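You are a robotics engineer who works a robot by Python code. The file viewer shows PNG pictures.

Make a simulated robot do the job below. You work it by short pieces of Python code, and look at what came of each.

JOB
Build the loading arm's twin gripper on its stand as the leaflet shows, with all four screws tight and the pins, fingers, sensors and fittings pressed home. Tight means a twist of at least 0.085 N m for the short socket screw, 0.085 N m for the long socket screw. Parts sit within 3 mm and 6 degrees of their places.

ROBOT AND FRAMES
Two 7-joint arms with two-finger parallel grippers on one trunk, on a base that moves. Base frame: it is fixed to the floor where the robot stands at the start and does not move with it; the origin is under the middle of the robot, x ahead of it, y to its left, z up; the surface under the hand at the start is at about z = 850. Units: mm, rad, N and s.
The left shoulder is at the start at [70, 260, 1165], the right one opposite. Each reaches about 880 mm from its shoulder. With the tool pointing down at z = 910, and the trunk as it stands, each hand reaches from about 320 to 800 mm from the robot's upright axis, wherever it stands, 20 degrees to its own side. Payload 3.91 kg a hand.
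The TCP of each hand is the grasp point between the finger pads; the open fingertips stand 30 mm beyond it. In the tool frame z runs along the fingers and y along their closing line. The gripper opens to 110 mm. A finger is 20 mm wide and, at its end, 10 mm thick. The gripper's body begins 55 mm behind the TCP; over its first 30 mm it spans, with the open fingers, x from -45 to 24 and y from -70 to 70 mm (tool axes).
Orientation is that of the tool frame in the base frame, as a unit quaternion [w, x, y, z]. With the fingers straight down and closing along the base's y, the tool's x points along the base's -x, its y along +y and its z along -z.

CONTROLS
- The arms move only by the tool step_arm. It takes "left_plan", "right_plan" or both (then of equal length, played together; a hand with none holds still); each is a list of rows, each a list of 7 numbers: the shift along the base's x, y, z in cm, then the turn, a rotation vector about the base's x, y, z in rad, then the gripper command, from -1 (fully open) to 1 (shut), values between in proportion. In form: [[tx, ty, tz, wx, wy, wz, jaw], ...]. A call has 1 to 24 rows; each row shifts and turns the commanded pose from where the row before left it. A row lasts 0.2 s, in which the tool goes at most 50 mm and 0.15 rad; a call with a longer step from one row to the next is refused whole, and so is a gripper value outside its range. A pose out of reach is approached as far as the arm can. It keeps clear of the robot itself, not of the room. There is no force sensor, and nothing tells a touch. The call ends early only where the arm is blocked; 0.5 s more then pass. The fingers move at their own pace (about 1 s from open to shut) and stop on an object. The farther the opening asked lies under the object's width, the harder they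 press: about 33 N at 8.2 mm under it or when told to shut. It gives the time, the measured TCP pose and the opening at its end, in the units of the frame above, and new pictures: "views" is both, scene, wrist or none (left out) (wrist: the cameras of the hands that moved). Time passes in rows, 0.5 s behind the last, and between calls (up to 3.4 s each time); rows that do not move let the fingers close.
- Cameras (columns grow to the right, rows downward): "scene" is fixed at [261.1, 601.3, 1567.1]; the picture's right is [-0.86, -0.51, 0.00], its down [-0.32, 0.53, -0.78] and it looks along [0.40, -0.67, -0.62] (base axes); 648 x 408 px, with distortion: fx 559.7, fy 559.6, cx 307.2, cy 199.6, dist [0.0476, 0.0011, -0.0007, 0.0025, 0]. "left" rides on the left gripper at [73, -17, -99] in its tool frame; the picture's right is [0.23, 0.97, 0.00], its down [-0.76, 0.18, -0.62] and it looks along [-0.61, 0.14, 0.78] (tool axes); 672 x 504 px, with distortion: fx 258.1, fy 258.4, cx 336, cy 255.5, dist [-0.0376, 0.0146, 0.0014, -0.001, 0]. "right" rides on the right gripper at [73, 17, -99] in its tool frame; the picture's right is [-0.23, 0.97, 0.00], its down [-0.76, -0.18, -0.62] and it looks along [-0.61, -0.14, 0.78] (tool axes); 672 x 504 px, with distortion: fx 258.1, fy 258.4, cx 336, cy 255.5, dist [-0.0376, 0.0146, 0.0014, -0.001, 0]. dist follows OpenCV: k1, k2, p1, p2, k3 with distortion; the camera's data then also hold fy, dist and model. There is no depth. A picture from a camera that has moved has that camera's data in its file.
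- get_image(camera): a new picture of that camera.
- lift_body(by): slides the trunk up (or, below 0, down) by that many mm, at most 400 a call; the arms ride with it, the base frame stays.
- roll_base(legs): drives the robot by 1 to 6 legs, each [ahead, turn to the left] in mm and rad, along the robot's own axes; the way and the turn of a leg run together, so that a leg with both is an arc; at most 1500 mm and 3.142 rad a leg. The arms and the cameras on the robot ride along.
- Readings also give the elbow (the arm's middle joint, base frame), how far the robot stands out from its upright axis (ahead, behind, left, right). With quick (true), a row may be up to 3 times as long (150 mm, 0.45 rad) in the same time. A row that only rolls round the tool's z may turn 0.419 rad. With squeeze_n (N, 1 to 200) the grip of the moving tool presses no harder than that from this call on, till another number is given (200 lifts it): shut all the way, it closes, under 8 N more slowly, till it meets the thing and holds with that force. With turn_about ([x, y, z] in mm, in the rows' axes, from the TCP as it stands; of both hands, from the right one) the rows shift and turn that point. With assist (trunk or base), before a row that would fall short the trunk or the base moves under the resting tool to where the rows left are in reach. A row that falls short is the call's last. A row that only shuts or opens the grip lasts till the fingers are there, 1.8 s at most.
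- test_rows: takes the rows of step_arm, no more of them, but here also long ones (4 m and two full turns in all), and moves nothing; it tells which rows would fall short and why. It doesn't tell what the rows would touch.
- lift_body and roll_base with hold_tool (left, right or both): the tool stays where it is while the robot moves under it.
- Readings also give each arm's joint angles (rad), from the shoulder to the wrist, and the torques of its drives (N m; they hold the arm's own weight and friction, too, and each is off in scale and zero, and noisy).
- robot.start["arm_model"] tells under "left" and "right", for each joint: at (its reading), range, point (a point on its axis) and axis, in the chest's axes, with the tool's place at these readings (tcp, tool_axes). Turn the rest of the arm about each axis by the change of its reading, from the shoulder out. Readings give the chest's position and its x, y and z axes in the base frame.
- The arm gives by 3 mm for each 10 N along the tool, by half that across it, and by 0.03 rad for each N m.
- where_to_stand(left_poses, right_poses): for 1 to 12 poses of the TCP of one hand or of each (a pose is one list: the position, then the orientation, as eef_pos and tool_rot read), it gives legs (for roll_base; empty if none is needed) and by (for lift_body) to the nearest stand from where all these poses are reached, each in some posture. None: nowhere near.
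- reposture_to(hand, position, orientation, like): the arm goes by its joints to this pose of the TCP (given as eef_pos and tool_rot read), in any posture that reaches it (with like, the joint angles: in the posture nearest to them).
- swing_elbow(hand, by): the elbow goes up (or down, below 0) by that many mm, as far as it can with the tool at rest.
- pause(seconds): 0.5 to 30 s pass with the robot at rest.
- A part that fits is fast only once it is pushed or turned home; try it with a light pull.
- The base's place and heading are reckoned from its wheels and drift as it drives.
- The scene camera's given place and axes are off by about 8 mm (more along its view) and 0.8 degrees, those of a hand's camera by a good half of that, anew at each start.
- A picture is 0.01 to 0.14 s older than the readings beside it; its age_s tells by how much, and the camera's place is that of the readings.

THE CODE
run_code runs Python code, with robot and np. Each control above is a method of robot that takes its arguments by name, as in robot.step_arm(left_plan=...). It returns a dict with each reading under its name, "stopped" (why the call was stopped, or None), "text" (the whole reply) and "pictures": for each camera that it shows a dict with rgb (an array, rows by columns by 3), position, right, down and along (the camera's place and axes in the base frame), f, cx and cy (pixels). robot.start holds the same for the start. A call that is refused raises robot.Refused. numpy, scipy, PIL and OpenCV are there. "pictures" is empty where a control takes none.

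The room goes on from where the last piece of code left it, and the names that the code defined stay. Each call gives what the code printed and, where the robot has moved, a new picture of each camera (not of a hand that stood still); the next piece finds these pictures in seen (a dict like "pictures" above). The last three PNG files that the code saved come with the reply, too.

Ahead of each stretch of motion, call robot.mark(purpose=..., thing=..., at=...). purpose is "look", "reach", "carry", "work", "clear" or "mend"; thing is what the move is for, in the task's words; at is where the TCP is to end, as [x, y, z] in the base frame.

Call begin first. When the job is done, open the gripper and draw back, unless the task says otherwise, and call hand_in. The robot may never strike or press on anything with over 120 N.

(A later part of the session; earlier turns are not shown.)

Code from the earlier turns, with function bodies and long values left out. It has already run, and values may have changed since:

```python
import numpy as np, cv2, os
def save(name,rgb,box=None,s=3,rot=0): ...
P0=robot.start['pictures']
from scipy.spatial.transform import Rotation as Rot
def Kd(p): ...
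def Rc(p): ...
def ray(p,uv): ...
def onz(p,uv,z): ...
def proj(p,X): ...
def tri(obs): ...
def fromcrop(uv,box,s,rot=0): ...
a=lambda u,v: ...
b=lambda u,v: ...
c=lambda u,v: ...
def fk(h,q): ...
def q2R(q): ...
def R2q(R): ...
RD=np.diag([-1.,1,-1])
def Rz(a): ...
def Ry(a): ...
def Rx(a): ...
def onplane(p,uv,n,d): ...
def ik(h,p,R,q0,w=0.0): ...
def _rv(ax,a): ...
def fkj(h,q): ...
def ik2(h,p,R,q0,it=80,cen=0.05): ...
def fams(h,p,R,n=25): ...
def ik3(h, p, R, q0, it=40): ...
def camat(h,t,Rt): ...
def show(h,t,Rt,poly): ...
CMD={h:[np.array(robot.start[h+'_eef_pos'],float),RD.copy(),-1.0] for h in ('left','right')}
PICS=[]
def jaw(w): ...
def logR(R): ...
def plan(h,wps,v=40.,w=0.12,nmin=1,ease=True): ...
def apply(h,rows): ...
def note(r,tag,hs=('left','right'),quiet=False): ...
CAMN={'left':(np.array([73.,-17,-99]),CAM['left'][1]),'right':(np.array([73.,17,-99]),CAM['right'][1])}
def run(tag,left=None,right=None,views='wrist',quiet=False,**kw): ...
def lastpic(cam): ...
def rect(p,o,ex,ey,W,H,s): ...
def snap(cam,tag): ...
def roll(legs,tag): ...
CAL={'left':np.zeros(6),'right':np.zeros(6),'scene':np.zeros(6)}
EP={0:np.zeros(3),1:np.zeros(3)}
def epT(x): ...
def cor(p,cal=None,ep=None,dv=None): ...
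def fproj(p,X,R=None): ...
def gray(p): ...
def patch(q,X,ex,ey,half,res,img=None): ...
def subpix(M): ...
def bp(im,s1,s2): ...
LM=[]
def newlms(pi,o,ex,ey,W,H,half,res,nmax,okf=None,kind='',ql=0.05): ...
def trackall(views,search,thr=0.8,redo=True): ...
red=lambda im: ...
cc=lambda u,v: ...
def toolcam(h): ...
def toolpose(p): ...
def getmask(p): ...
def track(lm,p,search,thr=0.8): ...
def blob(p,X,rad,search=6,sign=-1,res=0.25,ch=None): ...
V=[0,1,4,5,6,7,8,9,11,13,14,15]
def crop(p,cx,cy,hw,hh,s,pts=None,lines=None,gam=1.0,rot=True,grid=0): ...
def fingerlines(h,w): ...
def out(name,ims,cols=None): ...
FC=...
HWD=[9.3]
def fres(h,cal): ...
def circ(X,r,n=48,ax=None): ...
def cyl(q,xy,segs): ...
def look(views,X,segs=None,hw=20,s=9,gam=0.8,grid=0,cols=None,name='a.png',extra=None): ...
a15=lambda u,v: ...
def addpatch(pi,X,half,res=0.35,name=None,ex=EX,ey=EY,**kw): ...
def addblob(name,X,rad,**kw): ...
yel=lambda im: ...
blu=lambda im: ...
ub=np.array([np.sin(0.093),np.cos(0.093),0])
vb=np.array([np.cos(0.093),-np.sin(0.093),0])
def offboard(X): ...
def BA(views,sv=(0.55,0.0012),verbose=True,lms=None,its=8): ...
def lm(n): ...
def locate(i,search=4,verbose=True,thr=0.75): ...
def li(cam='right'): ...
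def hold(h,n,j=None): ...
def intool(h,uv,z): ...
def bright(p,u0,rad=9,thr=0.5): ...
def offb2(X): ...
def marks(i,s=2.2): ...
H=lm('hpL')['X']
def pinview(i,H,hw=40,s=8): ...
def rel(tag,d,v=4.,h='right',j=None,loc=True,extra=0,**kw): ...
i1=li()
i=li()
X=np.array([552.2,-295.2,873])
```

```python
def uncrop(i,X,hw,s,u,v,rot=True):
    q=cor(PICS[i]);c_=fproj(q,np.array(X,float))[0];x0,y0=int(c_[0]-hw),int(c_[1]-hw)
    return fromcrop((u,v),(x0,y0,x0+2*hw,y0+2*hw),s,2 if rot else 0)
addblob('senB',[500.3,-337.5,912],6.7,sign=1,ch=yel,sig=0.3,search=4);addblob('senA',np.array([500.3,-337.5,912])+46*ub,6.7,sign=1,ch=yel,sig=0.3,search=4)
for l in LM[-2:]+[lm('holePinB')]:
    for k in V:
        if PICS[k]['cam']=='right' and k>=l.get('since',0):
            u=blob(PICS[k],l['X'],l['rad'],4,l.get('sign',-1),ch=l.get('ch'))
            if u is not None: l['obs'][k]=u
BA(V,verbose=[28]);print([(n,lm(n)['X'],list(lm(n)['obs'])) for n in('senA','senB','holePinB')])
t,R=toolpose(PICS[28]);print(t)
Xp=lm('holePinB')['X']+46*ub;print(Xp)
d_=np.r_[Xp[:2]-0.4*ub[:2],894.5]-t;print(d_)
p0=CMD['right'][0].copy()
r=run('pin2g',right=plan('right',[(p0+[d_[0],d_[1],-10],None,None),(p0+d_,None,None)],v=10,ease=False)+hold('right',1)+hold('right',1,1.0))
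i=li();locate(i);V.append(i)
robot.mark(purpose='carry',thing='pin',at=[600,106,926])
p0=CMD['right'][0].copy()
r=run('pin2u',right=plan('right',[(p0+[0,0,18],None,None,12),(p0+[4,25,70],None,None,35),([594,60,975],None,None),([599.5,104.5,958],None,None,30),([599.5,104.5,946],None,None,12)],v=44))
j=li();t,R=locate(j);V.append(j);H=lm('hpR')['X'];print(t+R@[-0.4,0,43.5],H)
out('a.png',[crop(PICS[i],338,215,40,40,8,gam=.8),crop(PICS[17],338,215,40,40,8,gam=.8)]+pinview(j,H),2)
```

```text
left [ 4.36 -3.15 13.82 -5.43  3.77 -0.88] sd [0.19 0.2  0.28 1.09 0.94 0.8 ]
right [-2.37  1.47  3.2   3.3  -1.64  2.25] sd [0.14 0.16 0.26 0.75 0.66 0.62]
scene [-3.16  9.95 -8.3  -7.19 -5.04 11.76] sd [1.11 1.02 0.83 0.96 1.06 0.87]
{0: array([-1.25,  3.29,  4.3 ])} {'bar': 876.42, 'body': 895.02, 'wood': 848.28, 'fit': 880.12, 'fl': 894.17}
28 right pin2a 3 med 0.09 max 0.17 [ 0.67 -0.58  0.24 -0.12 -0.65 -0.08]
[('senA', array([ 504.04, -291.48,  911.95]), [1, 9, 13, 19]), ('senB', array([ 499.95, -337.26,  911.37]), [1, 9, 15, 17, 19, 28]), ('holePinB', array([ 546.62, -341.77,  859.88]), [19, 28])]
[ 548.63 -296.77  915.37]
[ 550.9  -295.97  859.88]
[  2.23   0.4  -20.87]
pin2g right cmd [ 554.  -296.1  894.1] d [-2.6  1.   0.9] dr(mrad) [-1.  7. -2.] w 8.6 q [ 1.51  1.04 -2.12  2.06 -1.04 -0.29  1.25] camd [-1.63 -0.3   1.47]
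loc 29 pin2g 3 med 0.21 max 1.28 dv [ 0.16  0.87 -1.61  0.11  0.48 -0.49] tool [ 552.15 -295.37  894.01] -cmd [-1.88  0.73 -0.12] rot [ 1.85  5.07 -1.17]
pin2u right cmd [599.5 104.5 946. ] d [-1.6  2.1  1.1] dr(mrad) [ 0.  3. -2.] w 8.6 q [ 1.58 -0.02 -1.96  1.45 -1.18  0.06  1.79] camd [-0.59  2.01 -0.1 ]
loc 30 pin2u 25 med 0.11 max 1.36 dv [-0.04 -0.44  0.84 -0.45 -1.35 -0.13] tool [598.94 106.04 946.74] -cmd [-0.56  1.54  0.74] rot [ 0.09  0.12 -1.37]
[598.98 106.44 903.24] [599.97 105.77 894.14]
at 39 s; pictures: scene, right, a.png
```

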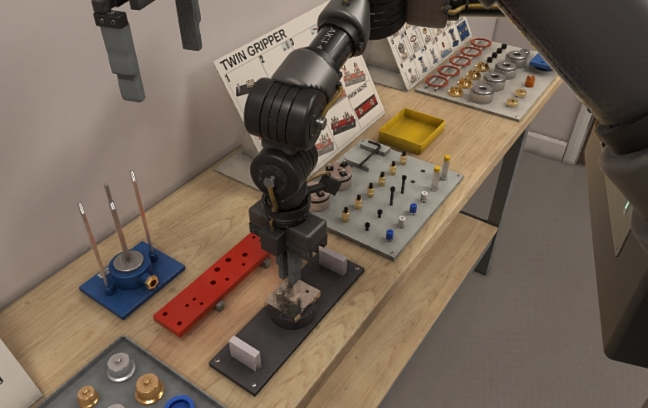

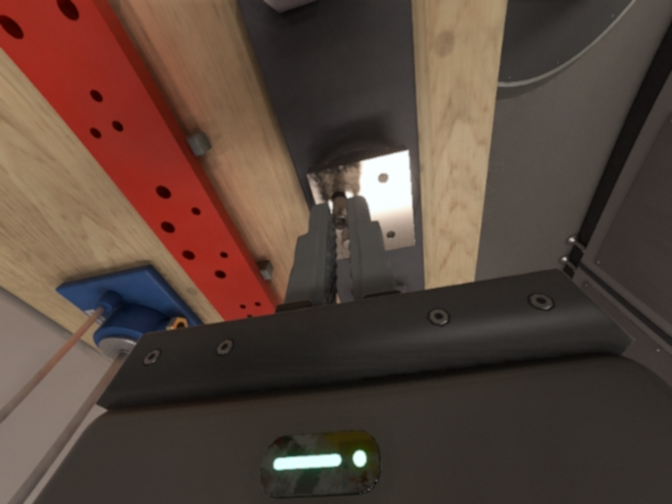

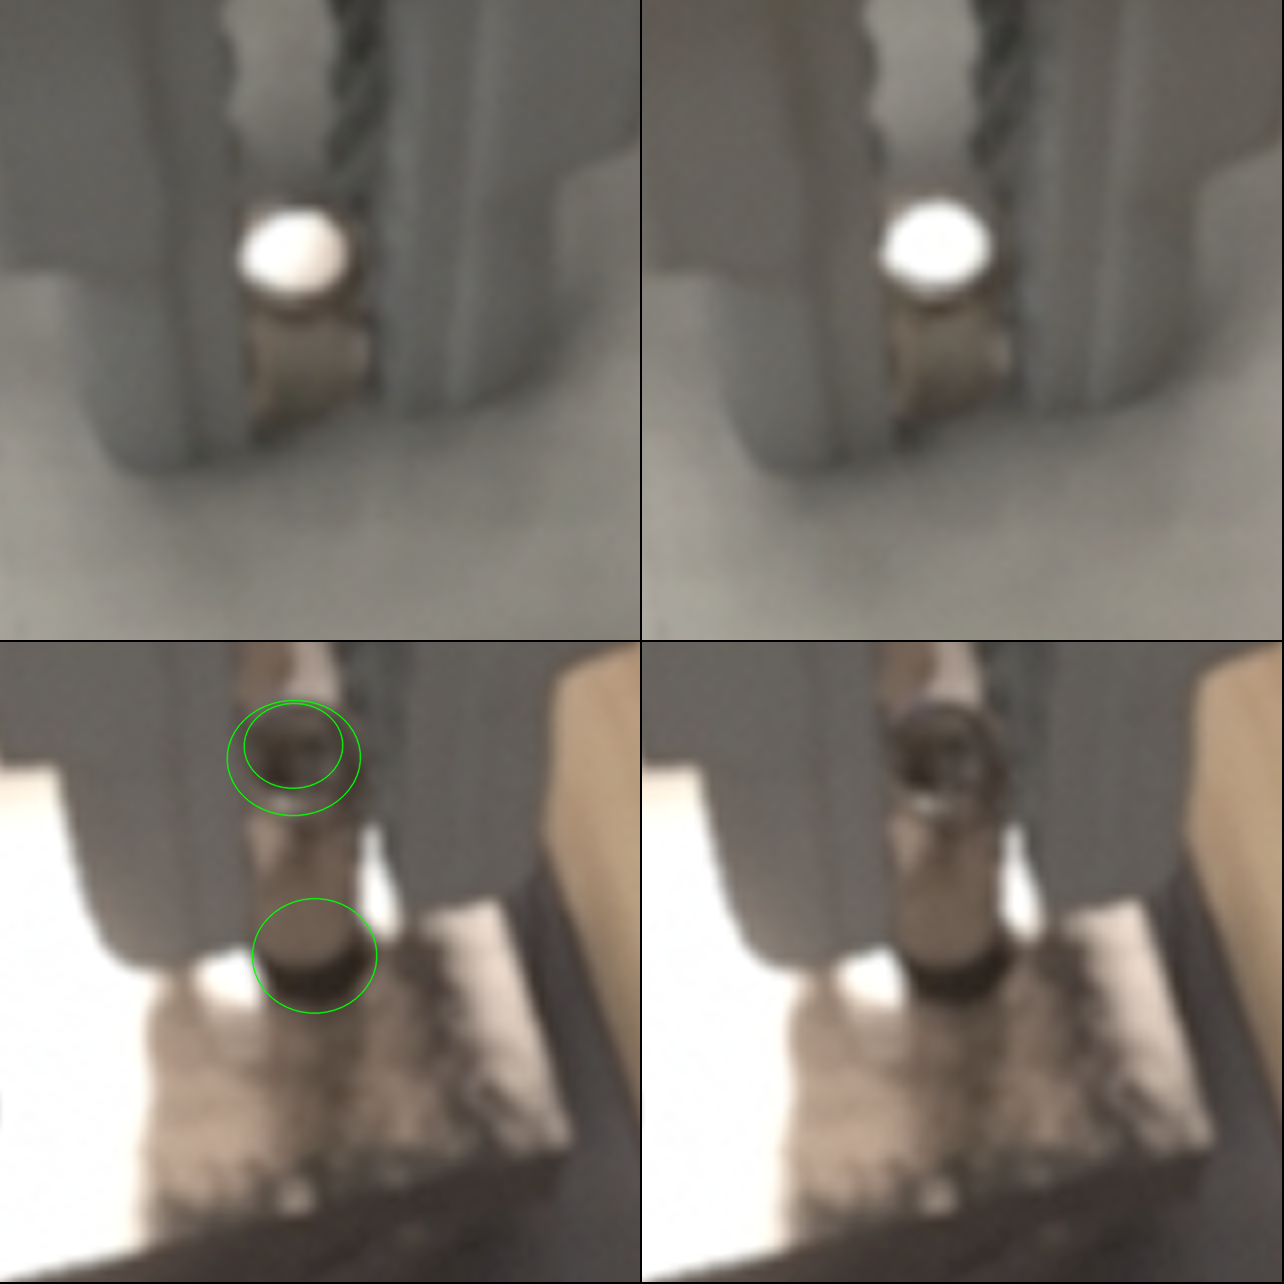

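```python
robot.mark(purpose='work',thing='pin',at=[600,106,926])
p0=CMD['right'][0].copy()
r=run('pin2e',right=plan('right',[(p0+[0.9,0,-7],None,None,7),(p0+[0.9,0,-14],None,None,4)],ease=False))
i=li();t,R=locate(i);out('a.png',pinview(i,H))
if t[2]-CMD['right'][0][2]<3.0:
    r=rel('pin2f',[0,0,-15],v=4);t,R=toolpose(PICS[li()])
    if abs(t[2]-926.3)<1.0:
        r=rel('pin2j',[0,0,t[2]+1.0-CMD['right'][0][2]],v=6)
```

```text
pin2e right cmd [600.4 104.5 932. ] d [-1.6  2.7  2.2] dr(mrad) [ 1.  1. -2.] w 8.6 q [ 1.56 -0.02 -1.97  1.42 -1.17  0.04  1.77] camd [-1.29  3.11  2.1 ]
loc 31 pin2e 24 med 0.08 max 0.54 dv [ 0.46 -0.96  0.28 -0.63 -0.92 -0.79] tool [599.9  106.7  934.49] -cmd [-0.5   2.2   2.49] rot [ 0.92 -2.02 -1.99]
pin2f right cmd [600.4 104.5 917. ] d [-0.2  3.   9.1] dr(mrad) [ 1.  1. -2.] w 8.6 q [ 1.54 -0.03 -1.98  1.4  -1.16  0.04  1.76] camd [-0.79  2.01  9.3 ]
loc 32 pin2f 23 med 0.11 max 0.58 dv [-0.09  0.06  0.06 -1.24  0.04  0.98] tool [599.87 106.66 926.51] -cmd [-0.53  2.16  9.51] rot [ 1.34 -2.32 -1.65]
  torques [15.92, 2.78, 2.03, 0.46, -0.28, 0.38, -0.15] chest z 1306.6
pin2j right cmd [600.4 104.5 927.5] d [-0.1  3.  -1.4] dr(mrad) [ 1.  1. -2.] w 8.6 q [ 1.54 -0.02 -1.98  1.41 -1.16  0.04  1.76] camd [-0.49  3.31 -2.01]
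loc 33 pin2j 23 med 0.11 max 0.62 dv [ 0.11 -1.21  0.99 -1.86 -0.7  -0.96] tool [600.01 106.67 926.54] -cmd [-0.39  2.17 -0.97] rot [ 1.09  1.29 -1.64]
  torques [25.91, 4.47, 6.87, -1.81, -0.56, -0.12, -0.32] chest z 1306.9
at 42 s; pictures: scene, right, a.png
```

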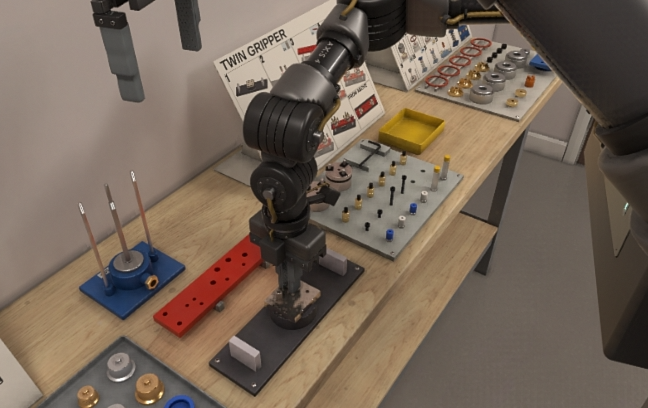

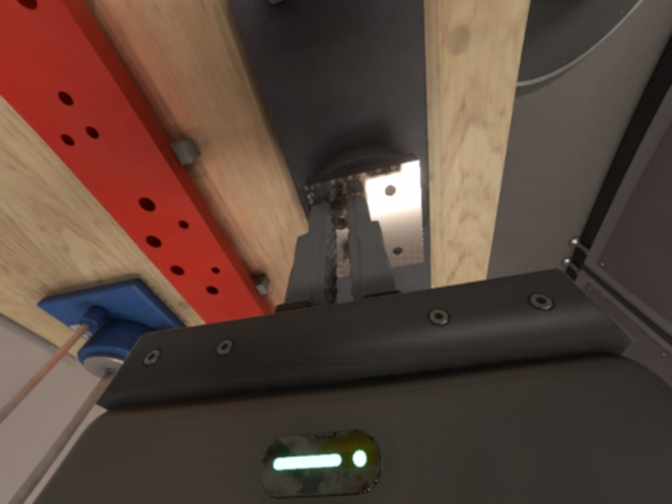

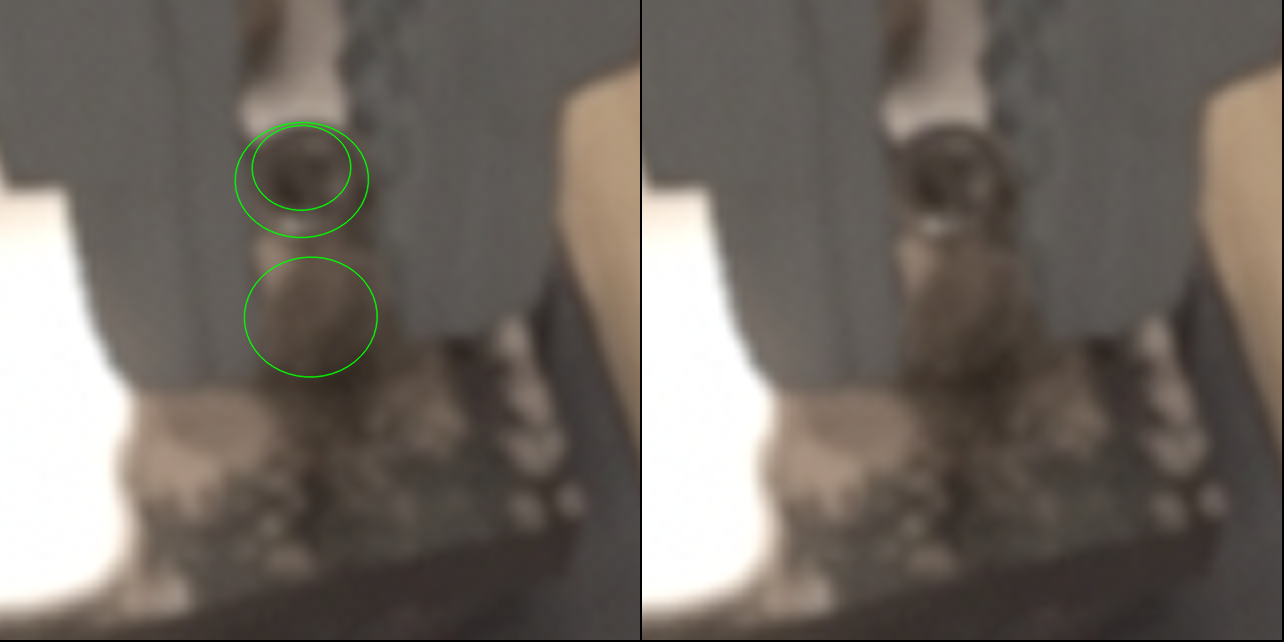

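```python
import copy
sv_CAL=copy.deepcopy(CAL)
ZF=[30.]
def fres(h,cal):
    o,Q=CAMN[h];q=dict(P0[h]);R=Q@Rot.from_rotvec(cal[3:]).as_matrix();q['position']=o+Q@cal[:3]
    return (fproj(q,np.array([(s*HWD[0],y,ZF[0]) for (s,y),u in FC[h]]),R)[0]-np.array([u for _,u in FC[h]])).ravel()
# remove flange-hole observations spoiled by reflections
for n in ('hpL','hpR','hkL','hkR'):
    l=lm(n);print(n,{k:round(float(np.linalg.norm(fproj(cor(PICS[k]),l['X'])[0]-u)),2) for k,u in l['obs'].items()})
    for k in list(l['obs']):
        if k>=20 and n[1]=='p': l['obs'].pop(k)
    if n[1]=='p': l['until']=19
def chi():
    s=0;s2=0
    for k in V:
        p=PICS[k]
        if p['cam']=='scene': continue
        s+=np.sum((p['dv']/np.array([.55]*3+[.0012]*3))**2)
        t,R=toolpose(p);Q,tt=epT(EP[p['epoch']]);s2+=np.sum(((Q@np.array(p['read'][p['cam']+'_eef_pos'])+tt-t)/0.6)**2)
    return round(s,1),round(s2,1)
for zf in (26,28,32,30):
    ZF[0]=zf;BA(V,verbose=False);print(zf,chi(),np.mean([l['X'][2] for l in LM if l['kind']=='wood']),lm('hkR')['X'][2])
def refl(i):
    p=PICS[i];t,R=toolpose(p);w=p['read']['right_width']/2;zf=lm('hkR')['X'][2];o=[]
    for s in(-1,1):
        E=np.array([t+R@x for x in [(9.3,s*w,15),(9.3,s*w,30),(9.3,s*(w+8),30)]]);M=E.copy();M[:,2]=2*zf-M[:,2];o+=[E,M]
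    return look([i],t-[0,0,40],None,hw=40,s=8,name=None,extra=o,gam=.6)
locate(33,verbose=False);locate(26,verbose=False)
out('a.png',refl(27)+refl(21)+refl(26)+refl(33),2)
```

```text
hpL {0: 0.04, 7: 0.1, 8: 0.06, 11: 0.31, 14: 0.17}
hpR {0: 0.69, 7: 0.23, 8: 0.14, 11: 0.27, 14: 0.69, 13: 0.58, 21: 0.33, 22: 1.23, 23: 0.93, 24: 0.54, 25: 0.3, 26: 0.74, 27: 0.55}
hkL {0: 0.08, 7: 0.19, 8: 0.07, 11: 0.24, 13: 0.2, 14: 0.2}
hkR {0: 0.2, 7: 0.37, 8: 0.12, 11: 0.07, 13: 0.1, 20: 0.11, 21: 1.78, 23: 2.68, 25: 2.53, 27: 2.03, 30: 0.17, 31: 0.22}
26 (np.float64(94.2), np.float64(100.9)) 851.5761498862693 897.6391793054698
28 (np.float64(97.8), np.float64(100.0)) 849.8728492328509 895.9312171471636
32 (np.float64(133.1), np.float64(119.5)) 846.4628564964851 892.5136565621573
30 (np.float64(110.8), np.float64(106.2)) 848.168109243851 894.2224233142839
at 42 s; pictures: a.png
```

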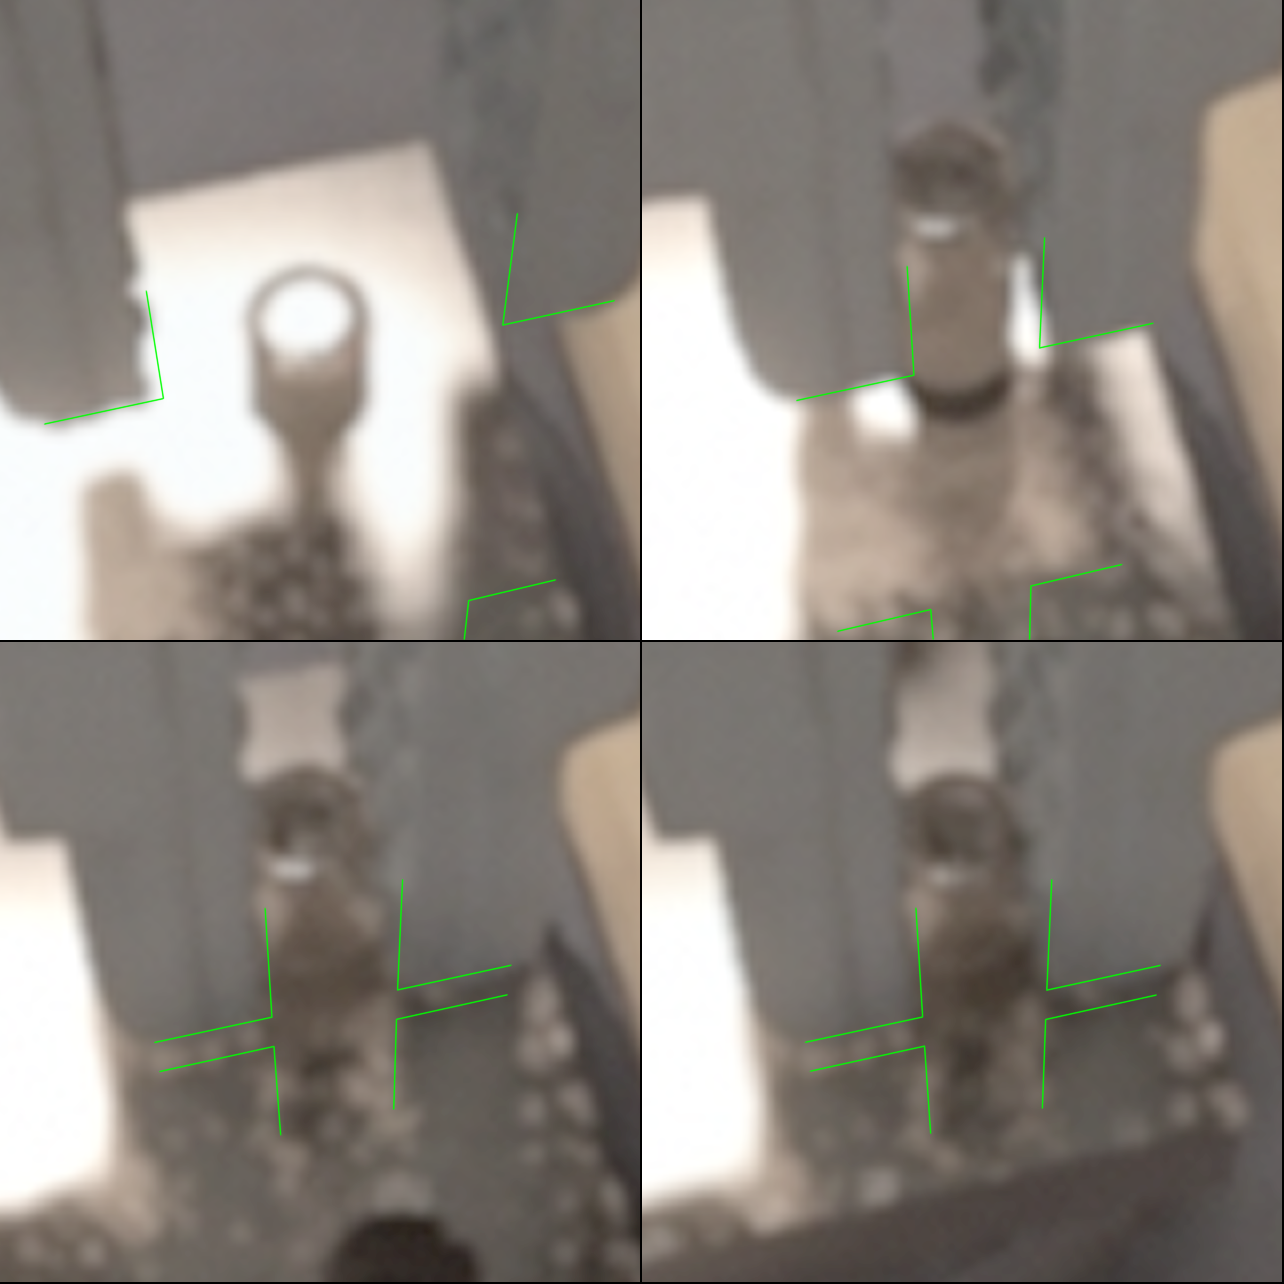

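```python
ZF[0]=28.;BA(V,verbose=False)
robot.mark(purpose='work',thing='pin',at=[600,106,935])
p0=CMD['right'][0].copy()
r=run('pin2k',right=hold('right',1,jaw(15))+plan('right',[(p0+[0.3,1.0,14],None,jaw(15))],v=14,ease=False))
i=li();t,R=locate(i);V.append(i)
H=np.r_[lm('hpL')['X']-28*ub];print(H)
ims=look([i],H+[0,0,8],[(4.5,895.9,905.7),(3.2,906.9,907)],hw=30,s=10,name=None)
r=run('pin2l',right=hold('right',1,1.0)+plan('right',[(CMD['right'][0]+[0,0,-15],None,1.0)],v=4,ease=False))
i=li();t,R=locate(i)
out('a.png',ims+look([i],H+[0,0,8],None,hw=30,s=10,name=None))
```

```text
pin2k right cmd [600.7 105.5 941.5] d [-0.1  0.2  1.1] dr(mrad) [ 1.  1. -2.] w 14.6 q [ 1.57 -0.01 -1.96  1.44 -1.19  0.05  1.77] camd [-0.79 -0.49  0.79]
loc 34 pin2k 24 med 0.11 max 0.30 dv [ 0.4  -0.06  0.47 -0.85  0.05 -0.38] tool [600.39 105.13 942.92] -cmd [-0.31 -0.37  1.41] rot [ 2.2   0.35 -1.6 ]
[599.71 106.55 895.91]
pin2l right cmd [600.7 105.5 926.5] d [-1.1  0.5  9.9] dr(mrad) [ 3. -0. -3.] w 0.2 q [ 1.55 -0.02 -1.96  1.42 -1.18  0.04  1.76] camd [-1.49 -0.39  8.59]
loc 35 pin2l 25 med 0.09 max 0.46 dv [-0.01 -0.17  1.84 -0.37 -0.7  -1.54] tool [599.56 105.06 937.12] -cmd [-1.14 -0.44 10.61] rot [ 1.96 -1.72 -2.8 ]
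at 45 s; pictures: scene, right, a.png
```

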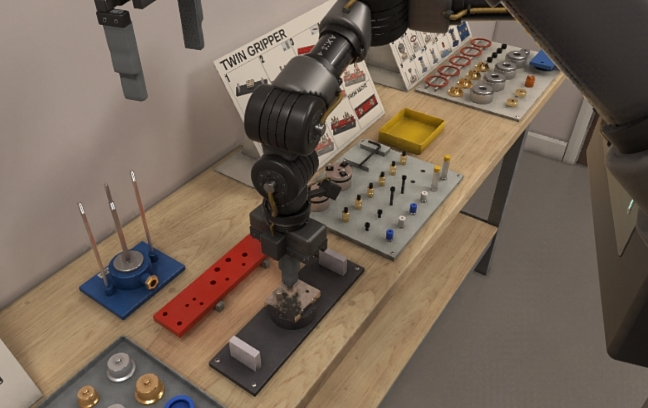

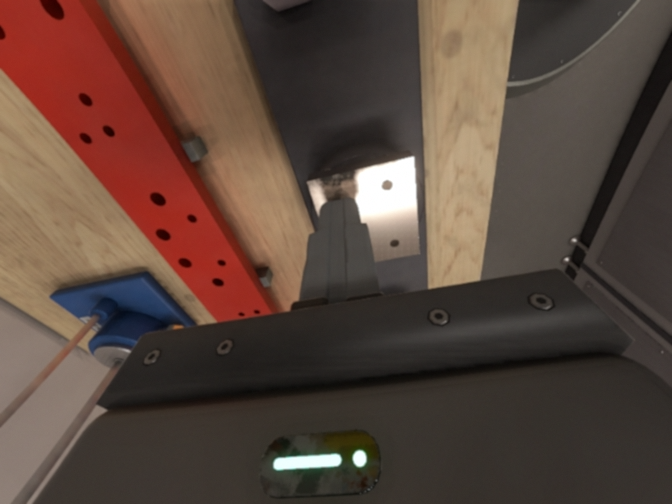

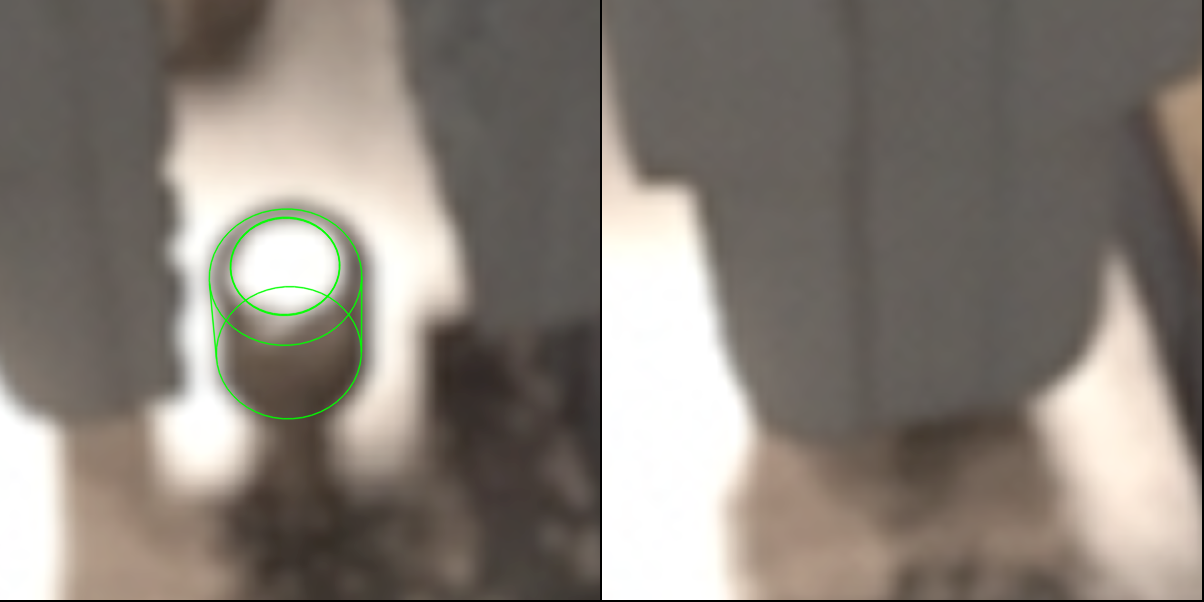

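```python
robot.mark(purpose='work',thing='pin',at=[602,134,937])
p0=CMD['right'][0].copy()
r=run('pin1k',right=plan('right',[(p0+[0,0,15],None,None,15),(p0+[2.6,29,15],None,None,15)],ease=False))
i=li();t,R=locate(i);V.append(i)
H=np.array([600.0,106.6,895.9])
out('a.png',look([34,i],H+[0,0,8],[(4.5,895.9,905.7),(3.2,906.9,907)],hw=16,s=20,name=None)+look([27,i],H+28*ub+[0,0,8],[(4.5,895.9,905.7),(3.2,906.9,907)],hw=16,s=20,name=None),2)
r=rel('pin1l',[0,0,-5.5],v=4)
r=rel('pin1m',[0,0,-9.5],v=4)
```

```text
pin1k right cmd [603.3 134.5 941.5] d [ 0.3  2.3 -0.9] dr(mrad) [ 0.  6. -2.] w 0.2 q [ 1.57 -0.11 -1.98  1.31 -1.17  0.11  1.75] camd [-1.39  1.11 -1.21]
loc 36 pin1k 25 med 0.12 max 1.50 dv [ 1.31  0.57  0.82 -0.07 -1.29 -0.41] tool [603.06 136.16 941.07] -cmd [-0.24  1.66 -0.45] rot [ 0.05  2.24 -0.95]
pin1l right cmd [603.3 134.5 936. ] d [-0.4  2.1  2.1] dr(mrad) [ 3. -0. -2.] w 0.2 q [ 1.57 -0.11 -1.99  1.3  -1.17  0.1   1.74] camd [-0.79  0.41  2.59]
loc 37 pin1l 24 med 0.11 max 0.81 dv [ 0.52  0.61 -0.23 -0.18  0.09 -0.16] tool [603.21 135.71 938.56] -cmd [-0.09  1.21  2.54] rot [ 2.4  -0.4  -2.08]
  torques [20.99, 2.2, 4.23, -0.61, 0.04, 0.13, -0.18] chest z 1306.5
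pin1m right cmd [603.3 134.5 926.5] d [-0.1  0.5 10.3] dr(mrad) [ 1. -4. -5.] w 0.2 q [ 1.56 -0.11 -1.99  1.3  -1.16  0.1   1.74] camd [-0.79  1.71  9.89]
loc 38 pin1m 24 med 0.11 max 1.37 dv [-0.51 -0.59  0.31 -0.8  -0.78  0.19] tool [602.85 135.81 937.06] -cmd [-0.45  1.31 10.55] rot [ 2.77 -6.45 -3.12]
  torques [12.14, 2.0, 1.05, 0.25, 0.41, 0.26, -0.19] chest z 1306.9
at 48 s; pictures: scene, right, a.png
```

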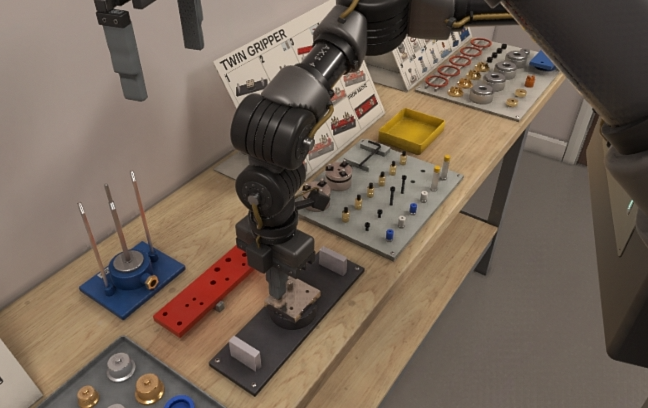

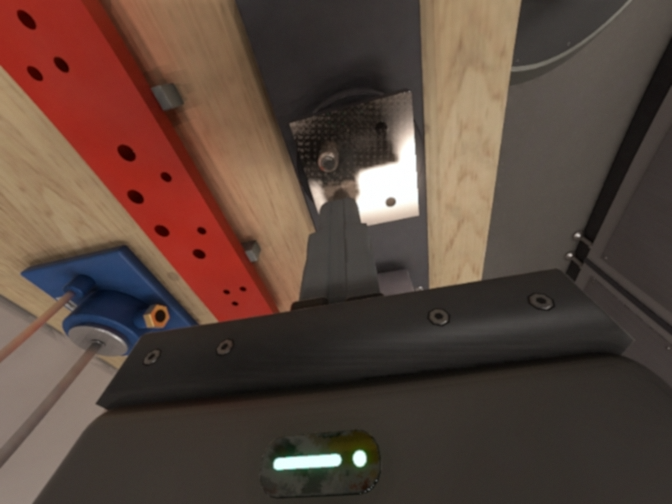

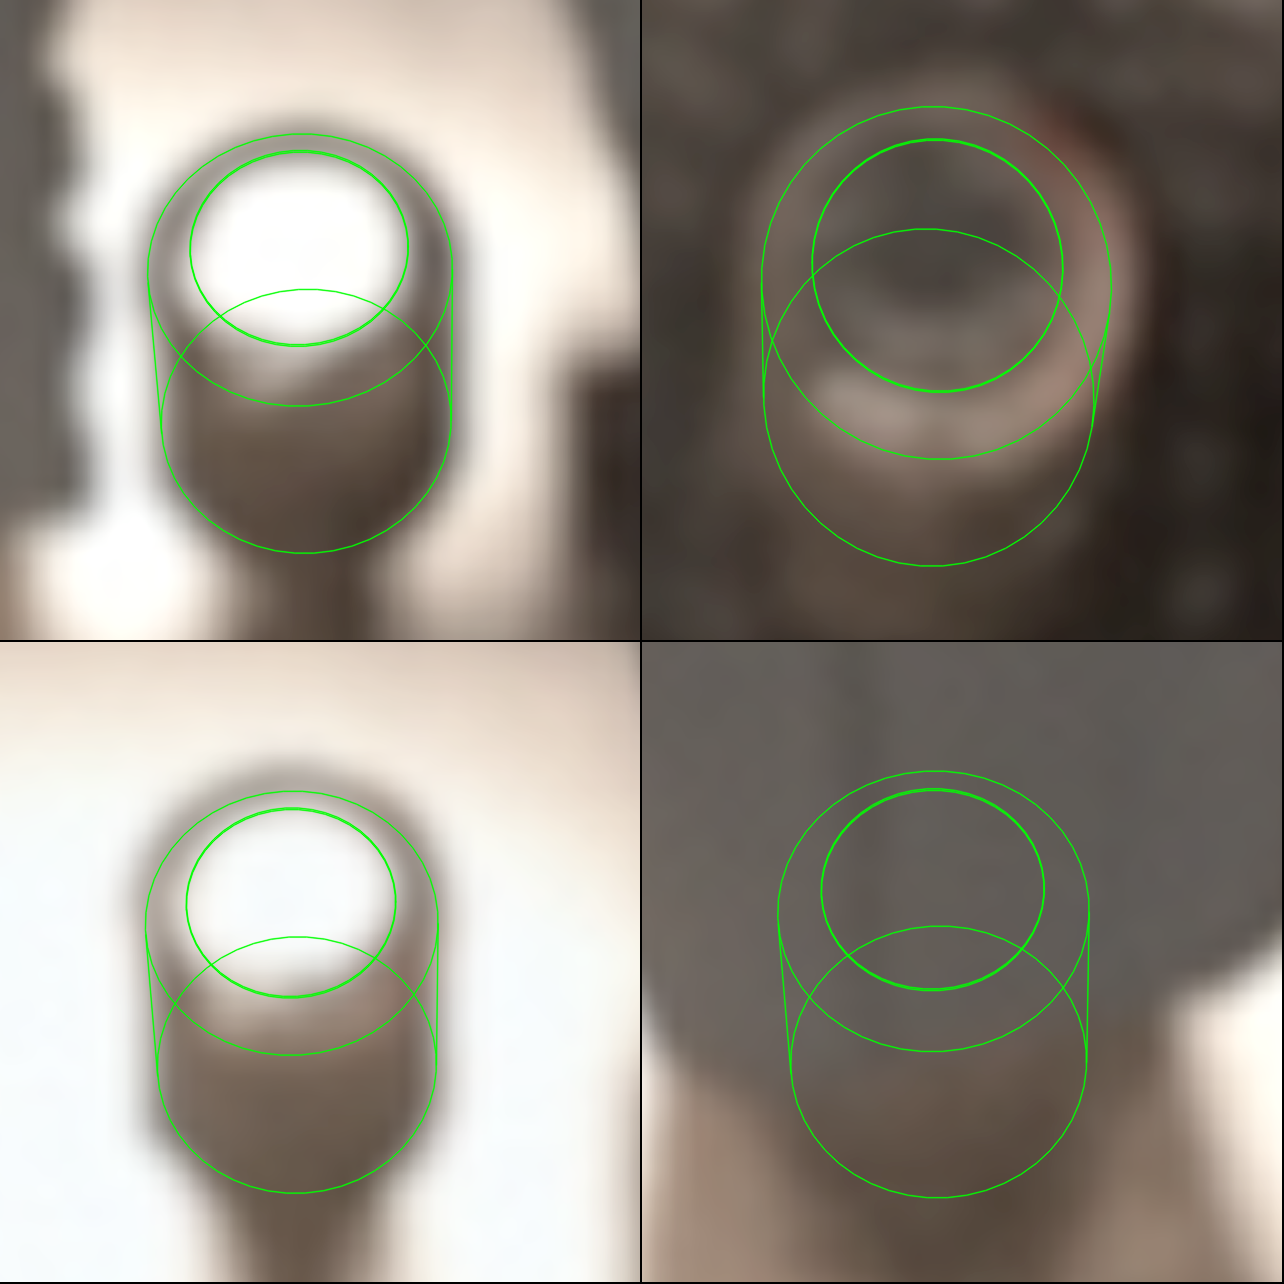

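```python
for l in LM:
    if l.get('name')=='hkR':
        for k in (21,23,25,27): l['obs'].pop(k,None)
    if l['kind']=='fl': l['until']=38
BA(V,verbose=False)
BH={l['name']:l['X'] for l in LM if l['kind']=='bar'}
bc=(BH['cL']+BH['cR']+BH['sL']+BH['sR'])/4;u_=BH['farL']+BH['nearL']-BH['farR']-BH['nearR'];u_/=np.linalg.norm(u_);v_=np.cross(u_,[0,0,1]);print(bc,np.arctan2(u_[0],u_[1]))
BG={k:np.array([(X-bc)@v_,(X-bc)@u_,0]) for k,X in BH.items()}
for k in BG: print(k,BG[k][:2],end='; ')
print()
def box(c_,u_,v_,hv,hu,z0,z1):
    P=[np.r_[c_[:2],0]+a_*hv*v_+b_*hu*u_ for a_,b_ in((-1,-1),(-1,1),(1,1),(1,-1),(-1,-1))]
    dn=lambda P,z:np.concatenate([np.linspace(P[k],P[k+1],12) for k in range(4)])+[0,0,z]
    return [dn(P,z0),dn(P,z1)]+[np.array([x+[0,0,z0],x+[0,0,z1]]) for x in P[:4]]
bx_=box(bc,u_,v_,29,146,bc[2]-12,bc[2])
ims=look([20],bc-140*u_,None,hw=60,s=6,name=None,extra=bx_)+look([36],bc-40*u_-20*v_,None,hw=60,s=6,name=None,extra=bx_)
sc=(lm('hpL')['X']+lm('hpR')['X'])/2-15*vb;print(sc,[lm(n)['X'] for n in('hpL','hpR','hkL','hkR')])
out('a.png',ims)
ims=[]
for k in (0,20):
    im=rect(cor(PICS[k]),np.r_[sc[:2],856]+60*vb+160*ub,-ub,-vb,320,120,4.5)
    for yv in (15,105): cv2.line(im,(0,int(yv*4.5)),(1440,int(yv*4.5)),(0,255,0),1)
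    ims.append(im)
out('b.png',ims,1)
```

```text
[720.41 109.7  877.92] 0.08887674903990786
farL [ 15.93 131.86]; nearL [-16.04 131.85]; dLo [ 0.13 99.88]; cL [ 0.08 83.82]; dLn [-15.93  83.84]; sL [ 0.01 39.94]; pL [14.91 13.98]; pR [ 14.9  -13.87]; kL [-13.97  20.95]; kR [-14.01 -20.99]; sR [ -0.04 -39.89]; cR [ -0.04 -83.87]; dRf [ 15.97 -83.87]; dRo [ -0.02 -99.85]; farR [  15.89 -131.82]; nearR [ -15.99 -131.83]; 
[585.88 121.87 895.91] [array([602.05, 134.37, 895.9 ]), array([599.59, 106.59, 895.92]), array([573.94, 143.78, 895.92]), array([570.22, 101.97, 895.92])]
at 48 s; pictures: a.png, b.png
```

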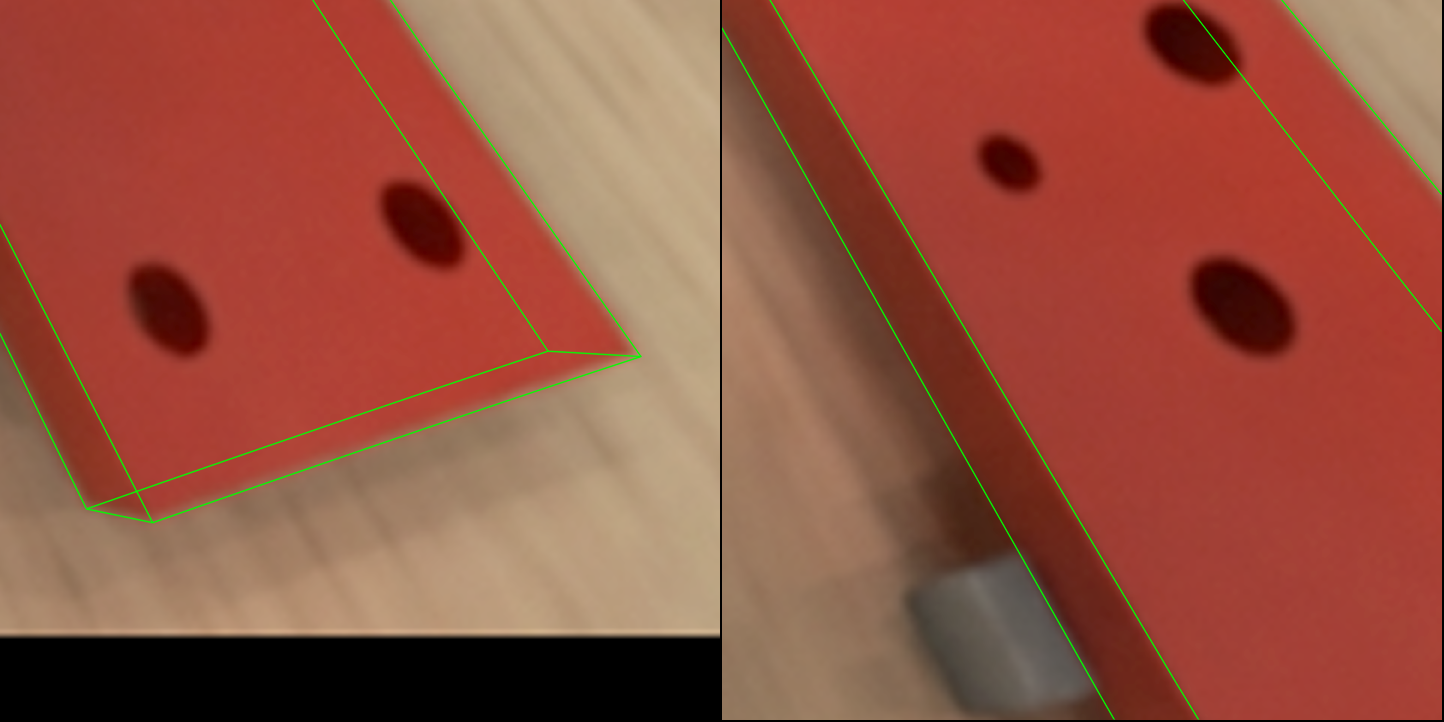

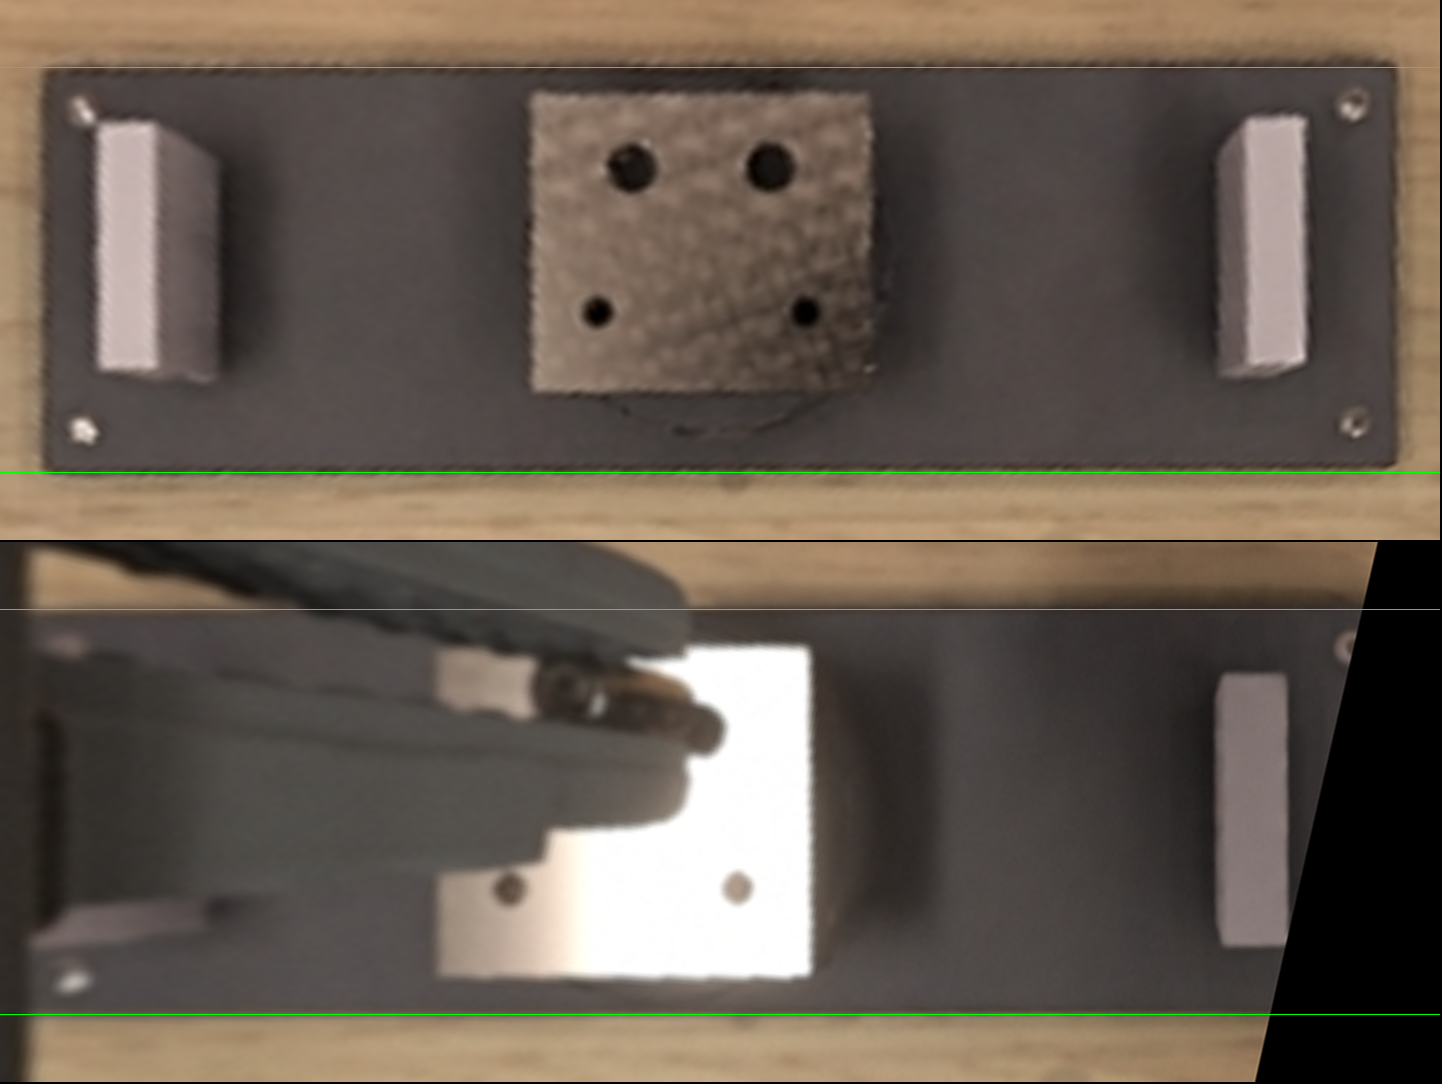

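```python
YAW=0.0889;ub=np.array([np.sin(YAW),np.cos(YAW),0]);vb=np.array([np.cos(YAW),-np.sin(YAW),0]);PSI=np.pi/2-YAW;RW=Rz(PSI)@RD
TIP=30.4
BG={'farL':(16,132),'nearL':(-16,132),'dLo':(0,100),'cL':(0,84),'dLn':(-16,84),'sL':(0,40),'pL':(15,14),'pR':(15,-14),'kL':(-14,21),'kR':(-14,-21),'sR':(0,-40),'cR':(0,-84),'dRf':(16,-84),'dRo':(0,-100),'farR':(16,-132),'nearR':(-16,-132)}
robot.mark(purpose='reach',thing='bar',at=[720,110,899])
p0=CMD['right'][0].copy()
rows=plan('right',[(p0+[0,0,22],None,1.0,22),([690,114,950],RW,jaw(78)),([720.4,108.7,938],None,None),([720.4,108.7,920],None,None,18)],v=40)
print(robot.test_rows(right_plan=rows)['text'])
r=run('bar_a',right=rows)
i=li();t,R=locate(i);V.append(i)
out('a.png',[marks(i)])
```

```text
every row is in reach
bar_a right cmd [720.4 108.7 920. ] d [-1.   0.3 -0.4] dr(mrad) [-1.  4. -2.] w 77.6 q [ 1.5  -0.2  -2.18  0.69 -1.11  0.4   1.31] camd [-0.99  2.2  -0.7 ]
loc 39 bar_a 12 med 0.23 max 1.80 dv [-0.1  -1.    0.56 -1.07  0.01  0.5 ] tool [719.07 109.79 919.72] -cmd [-1.33  1.09 -0.28] rot [-0.96  2.92 -0.59]
at 50 s; pictures: scene, right, a.png
```

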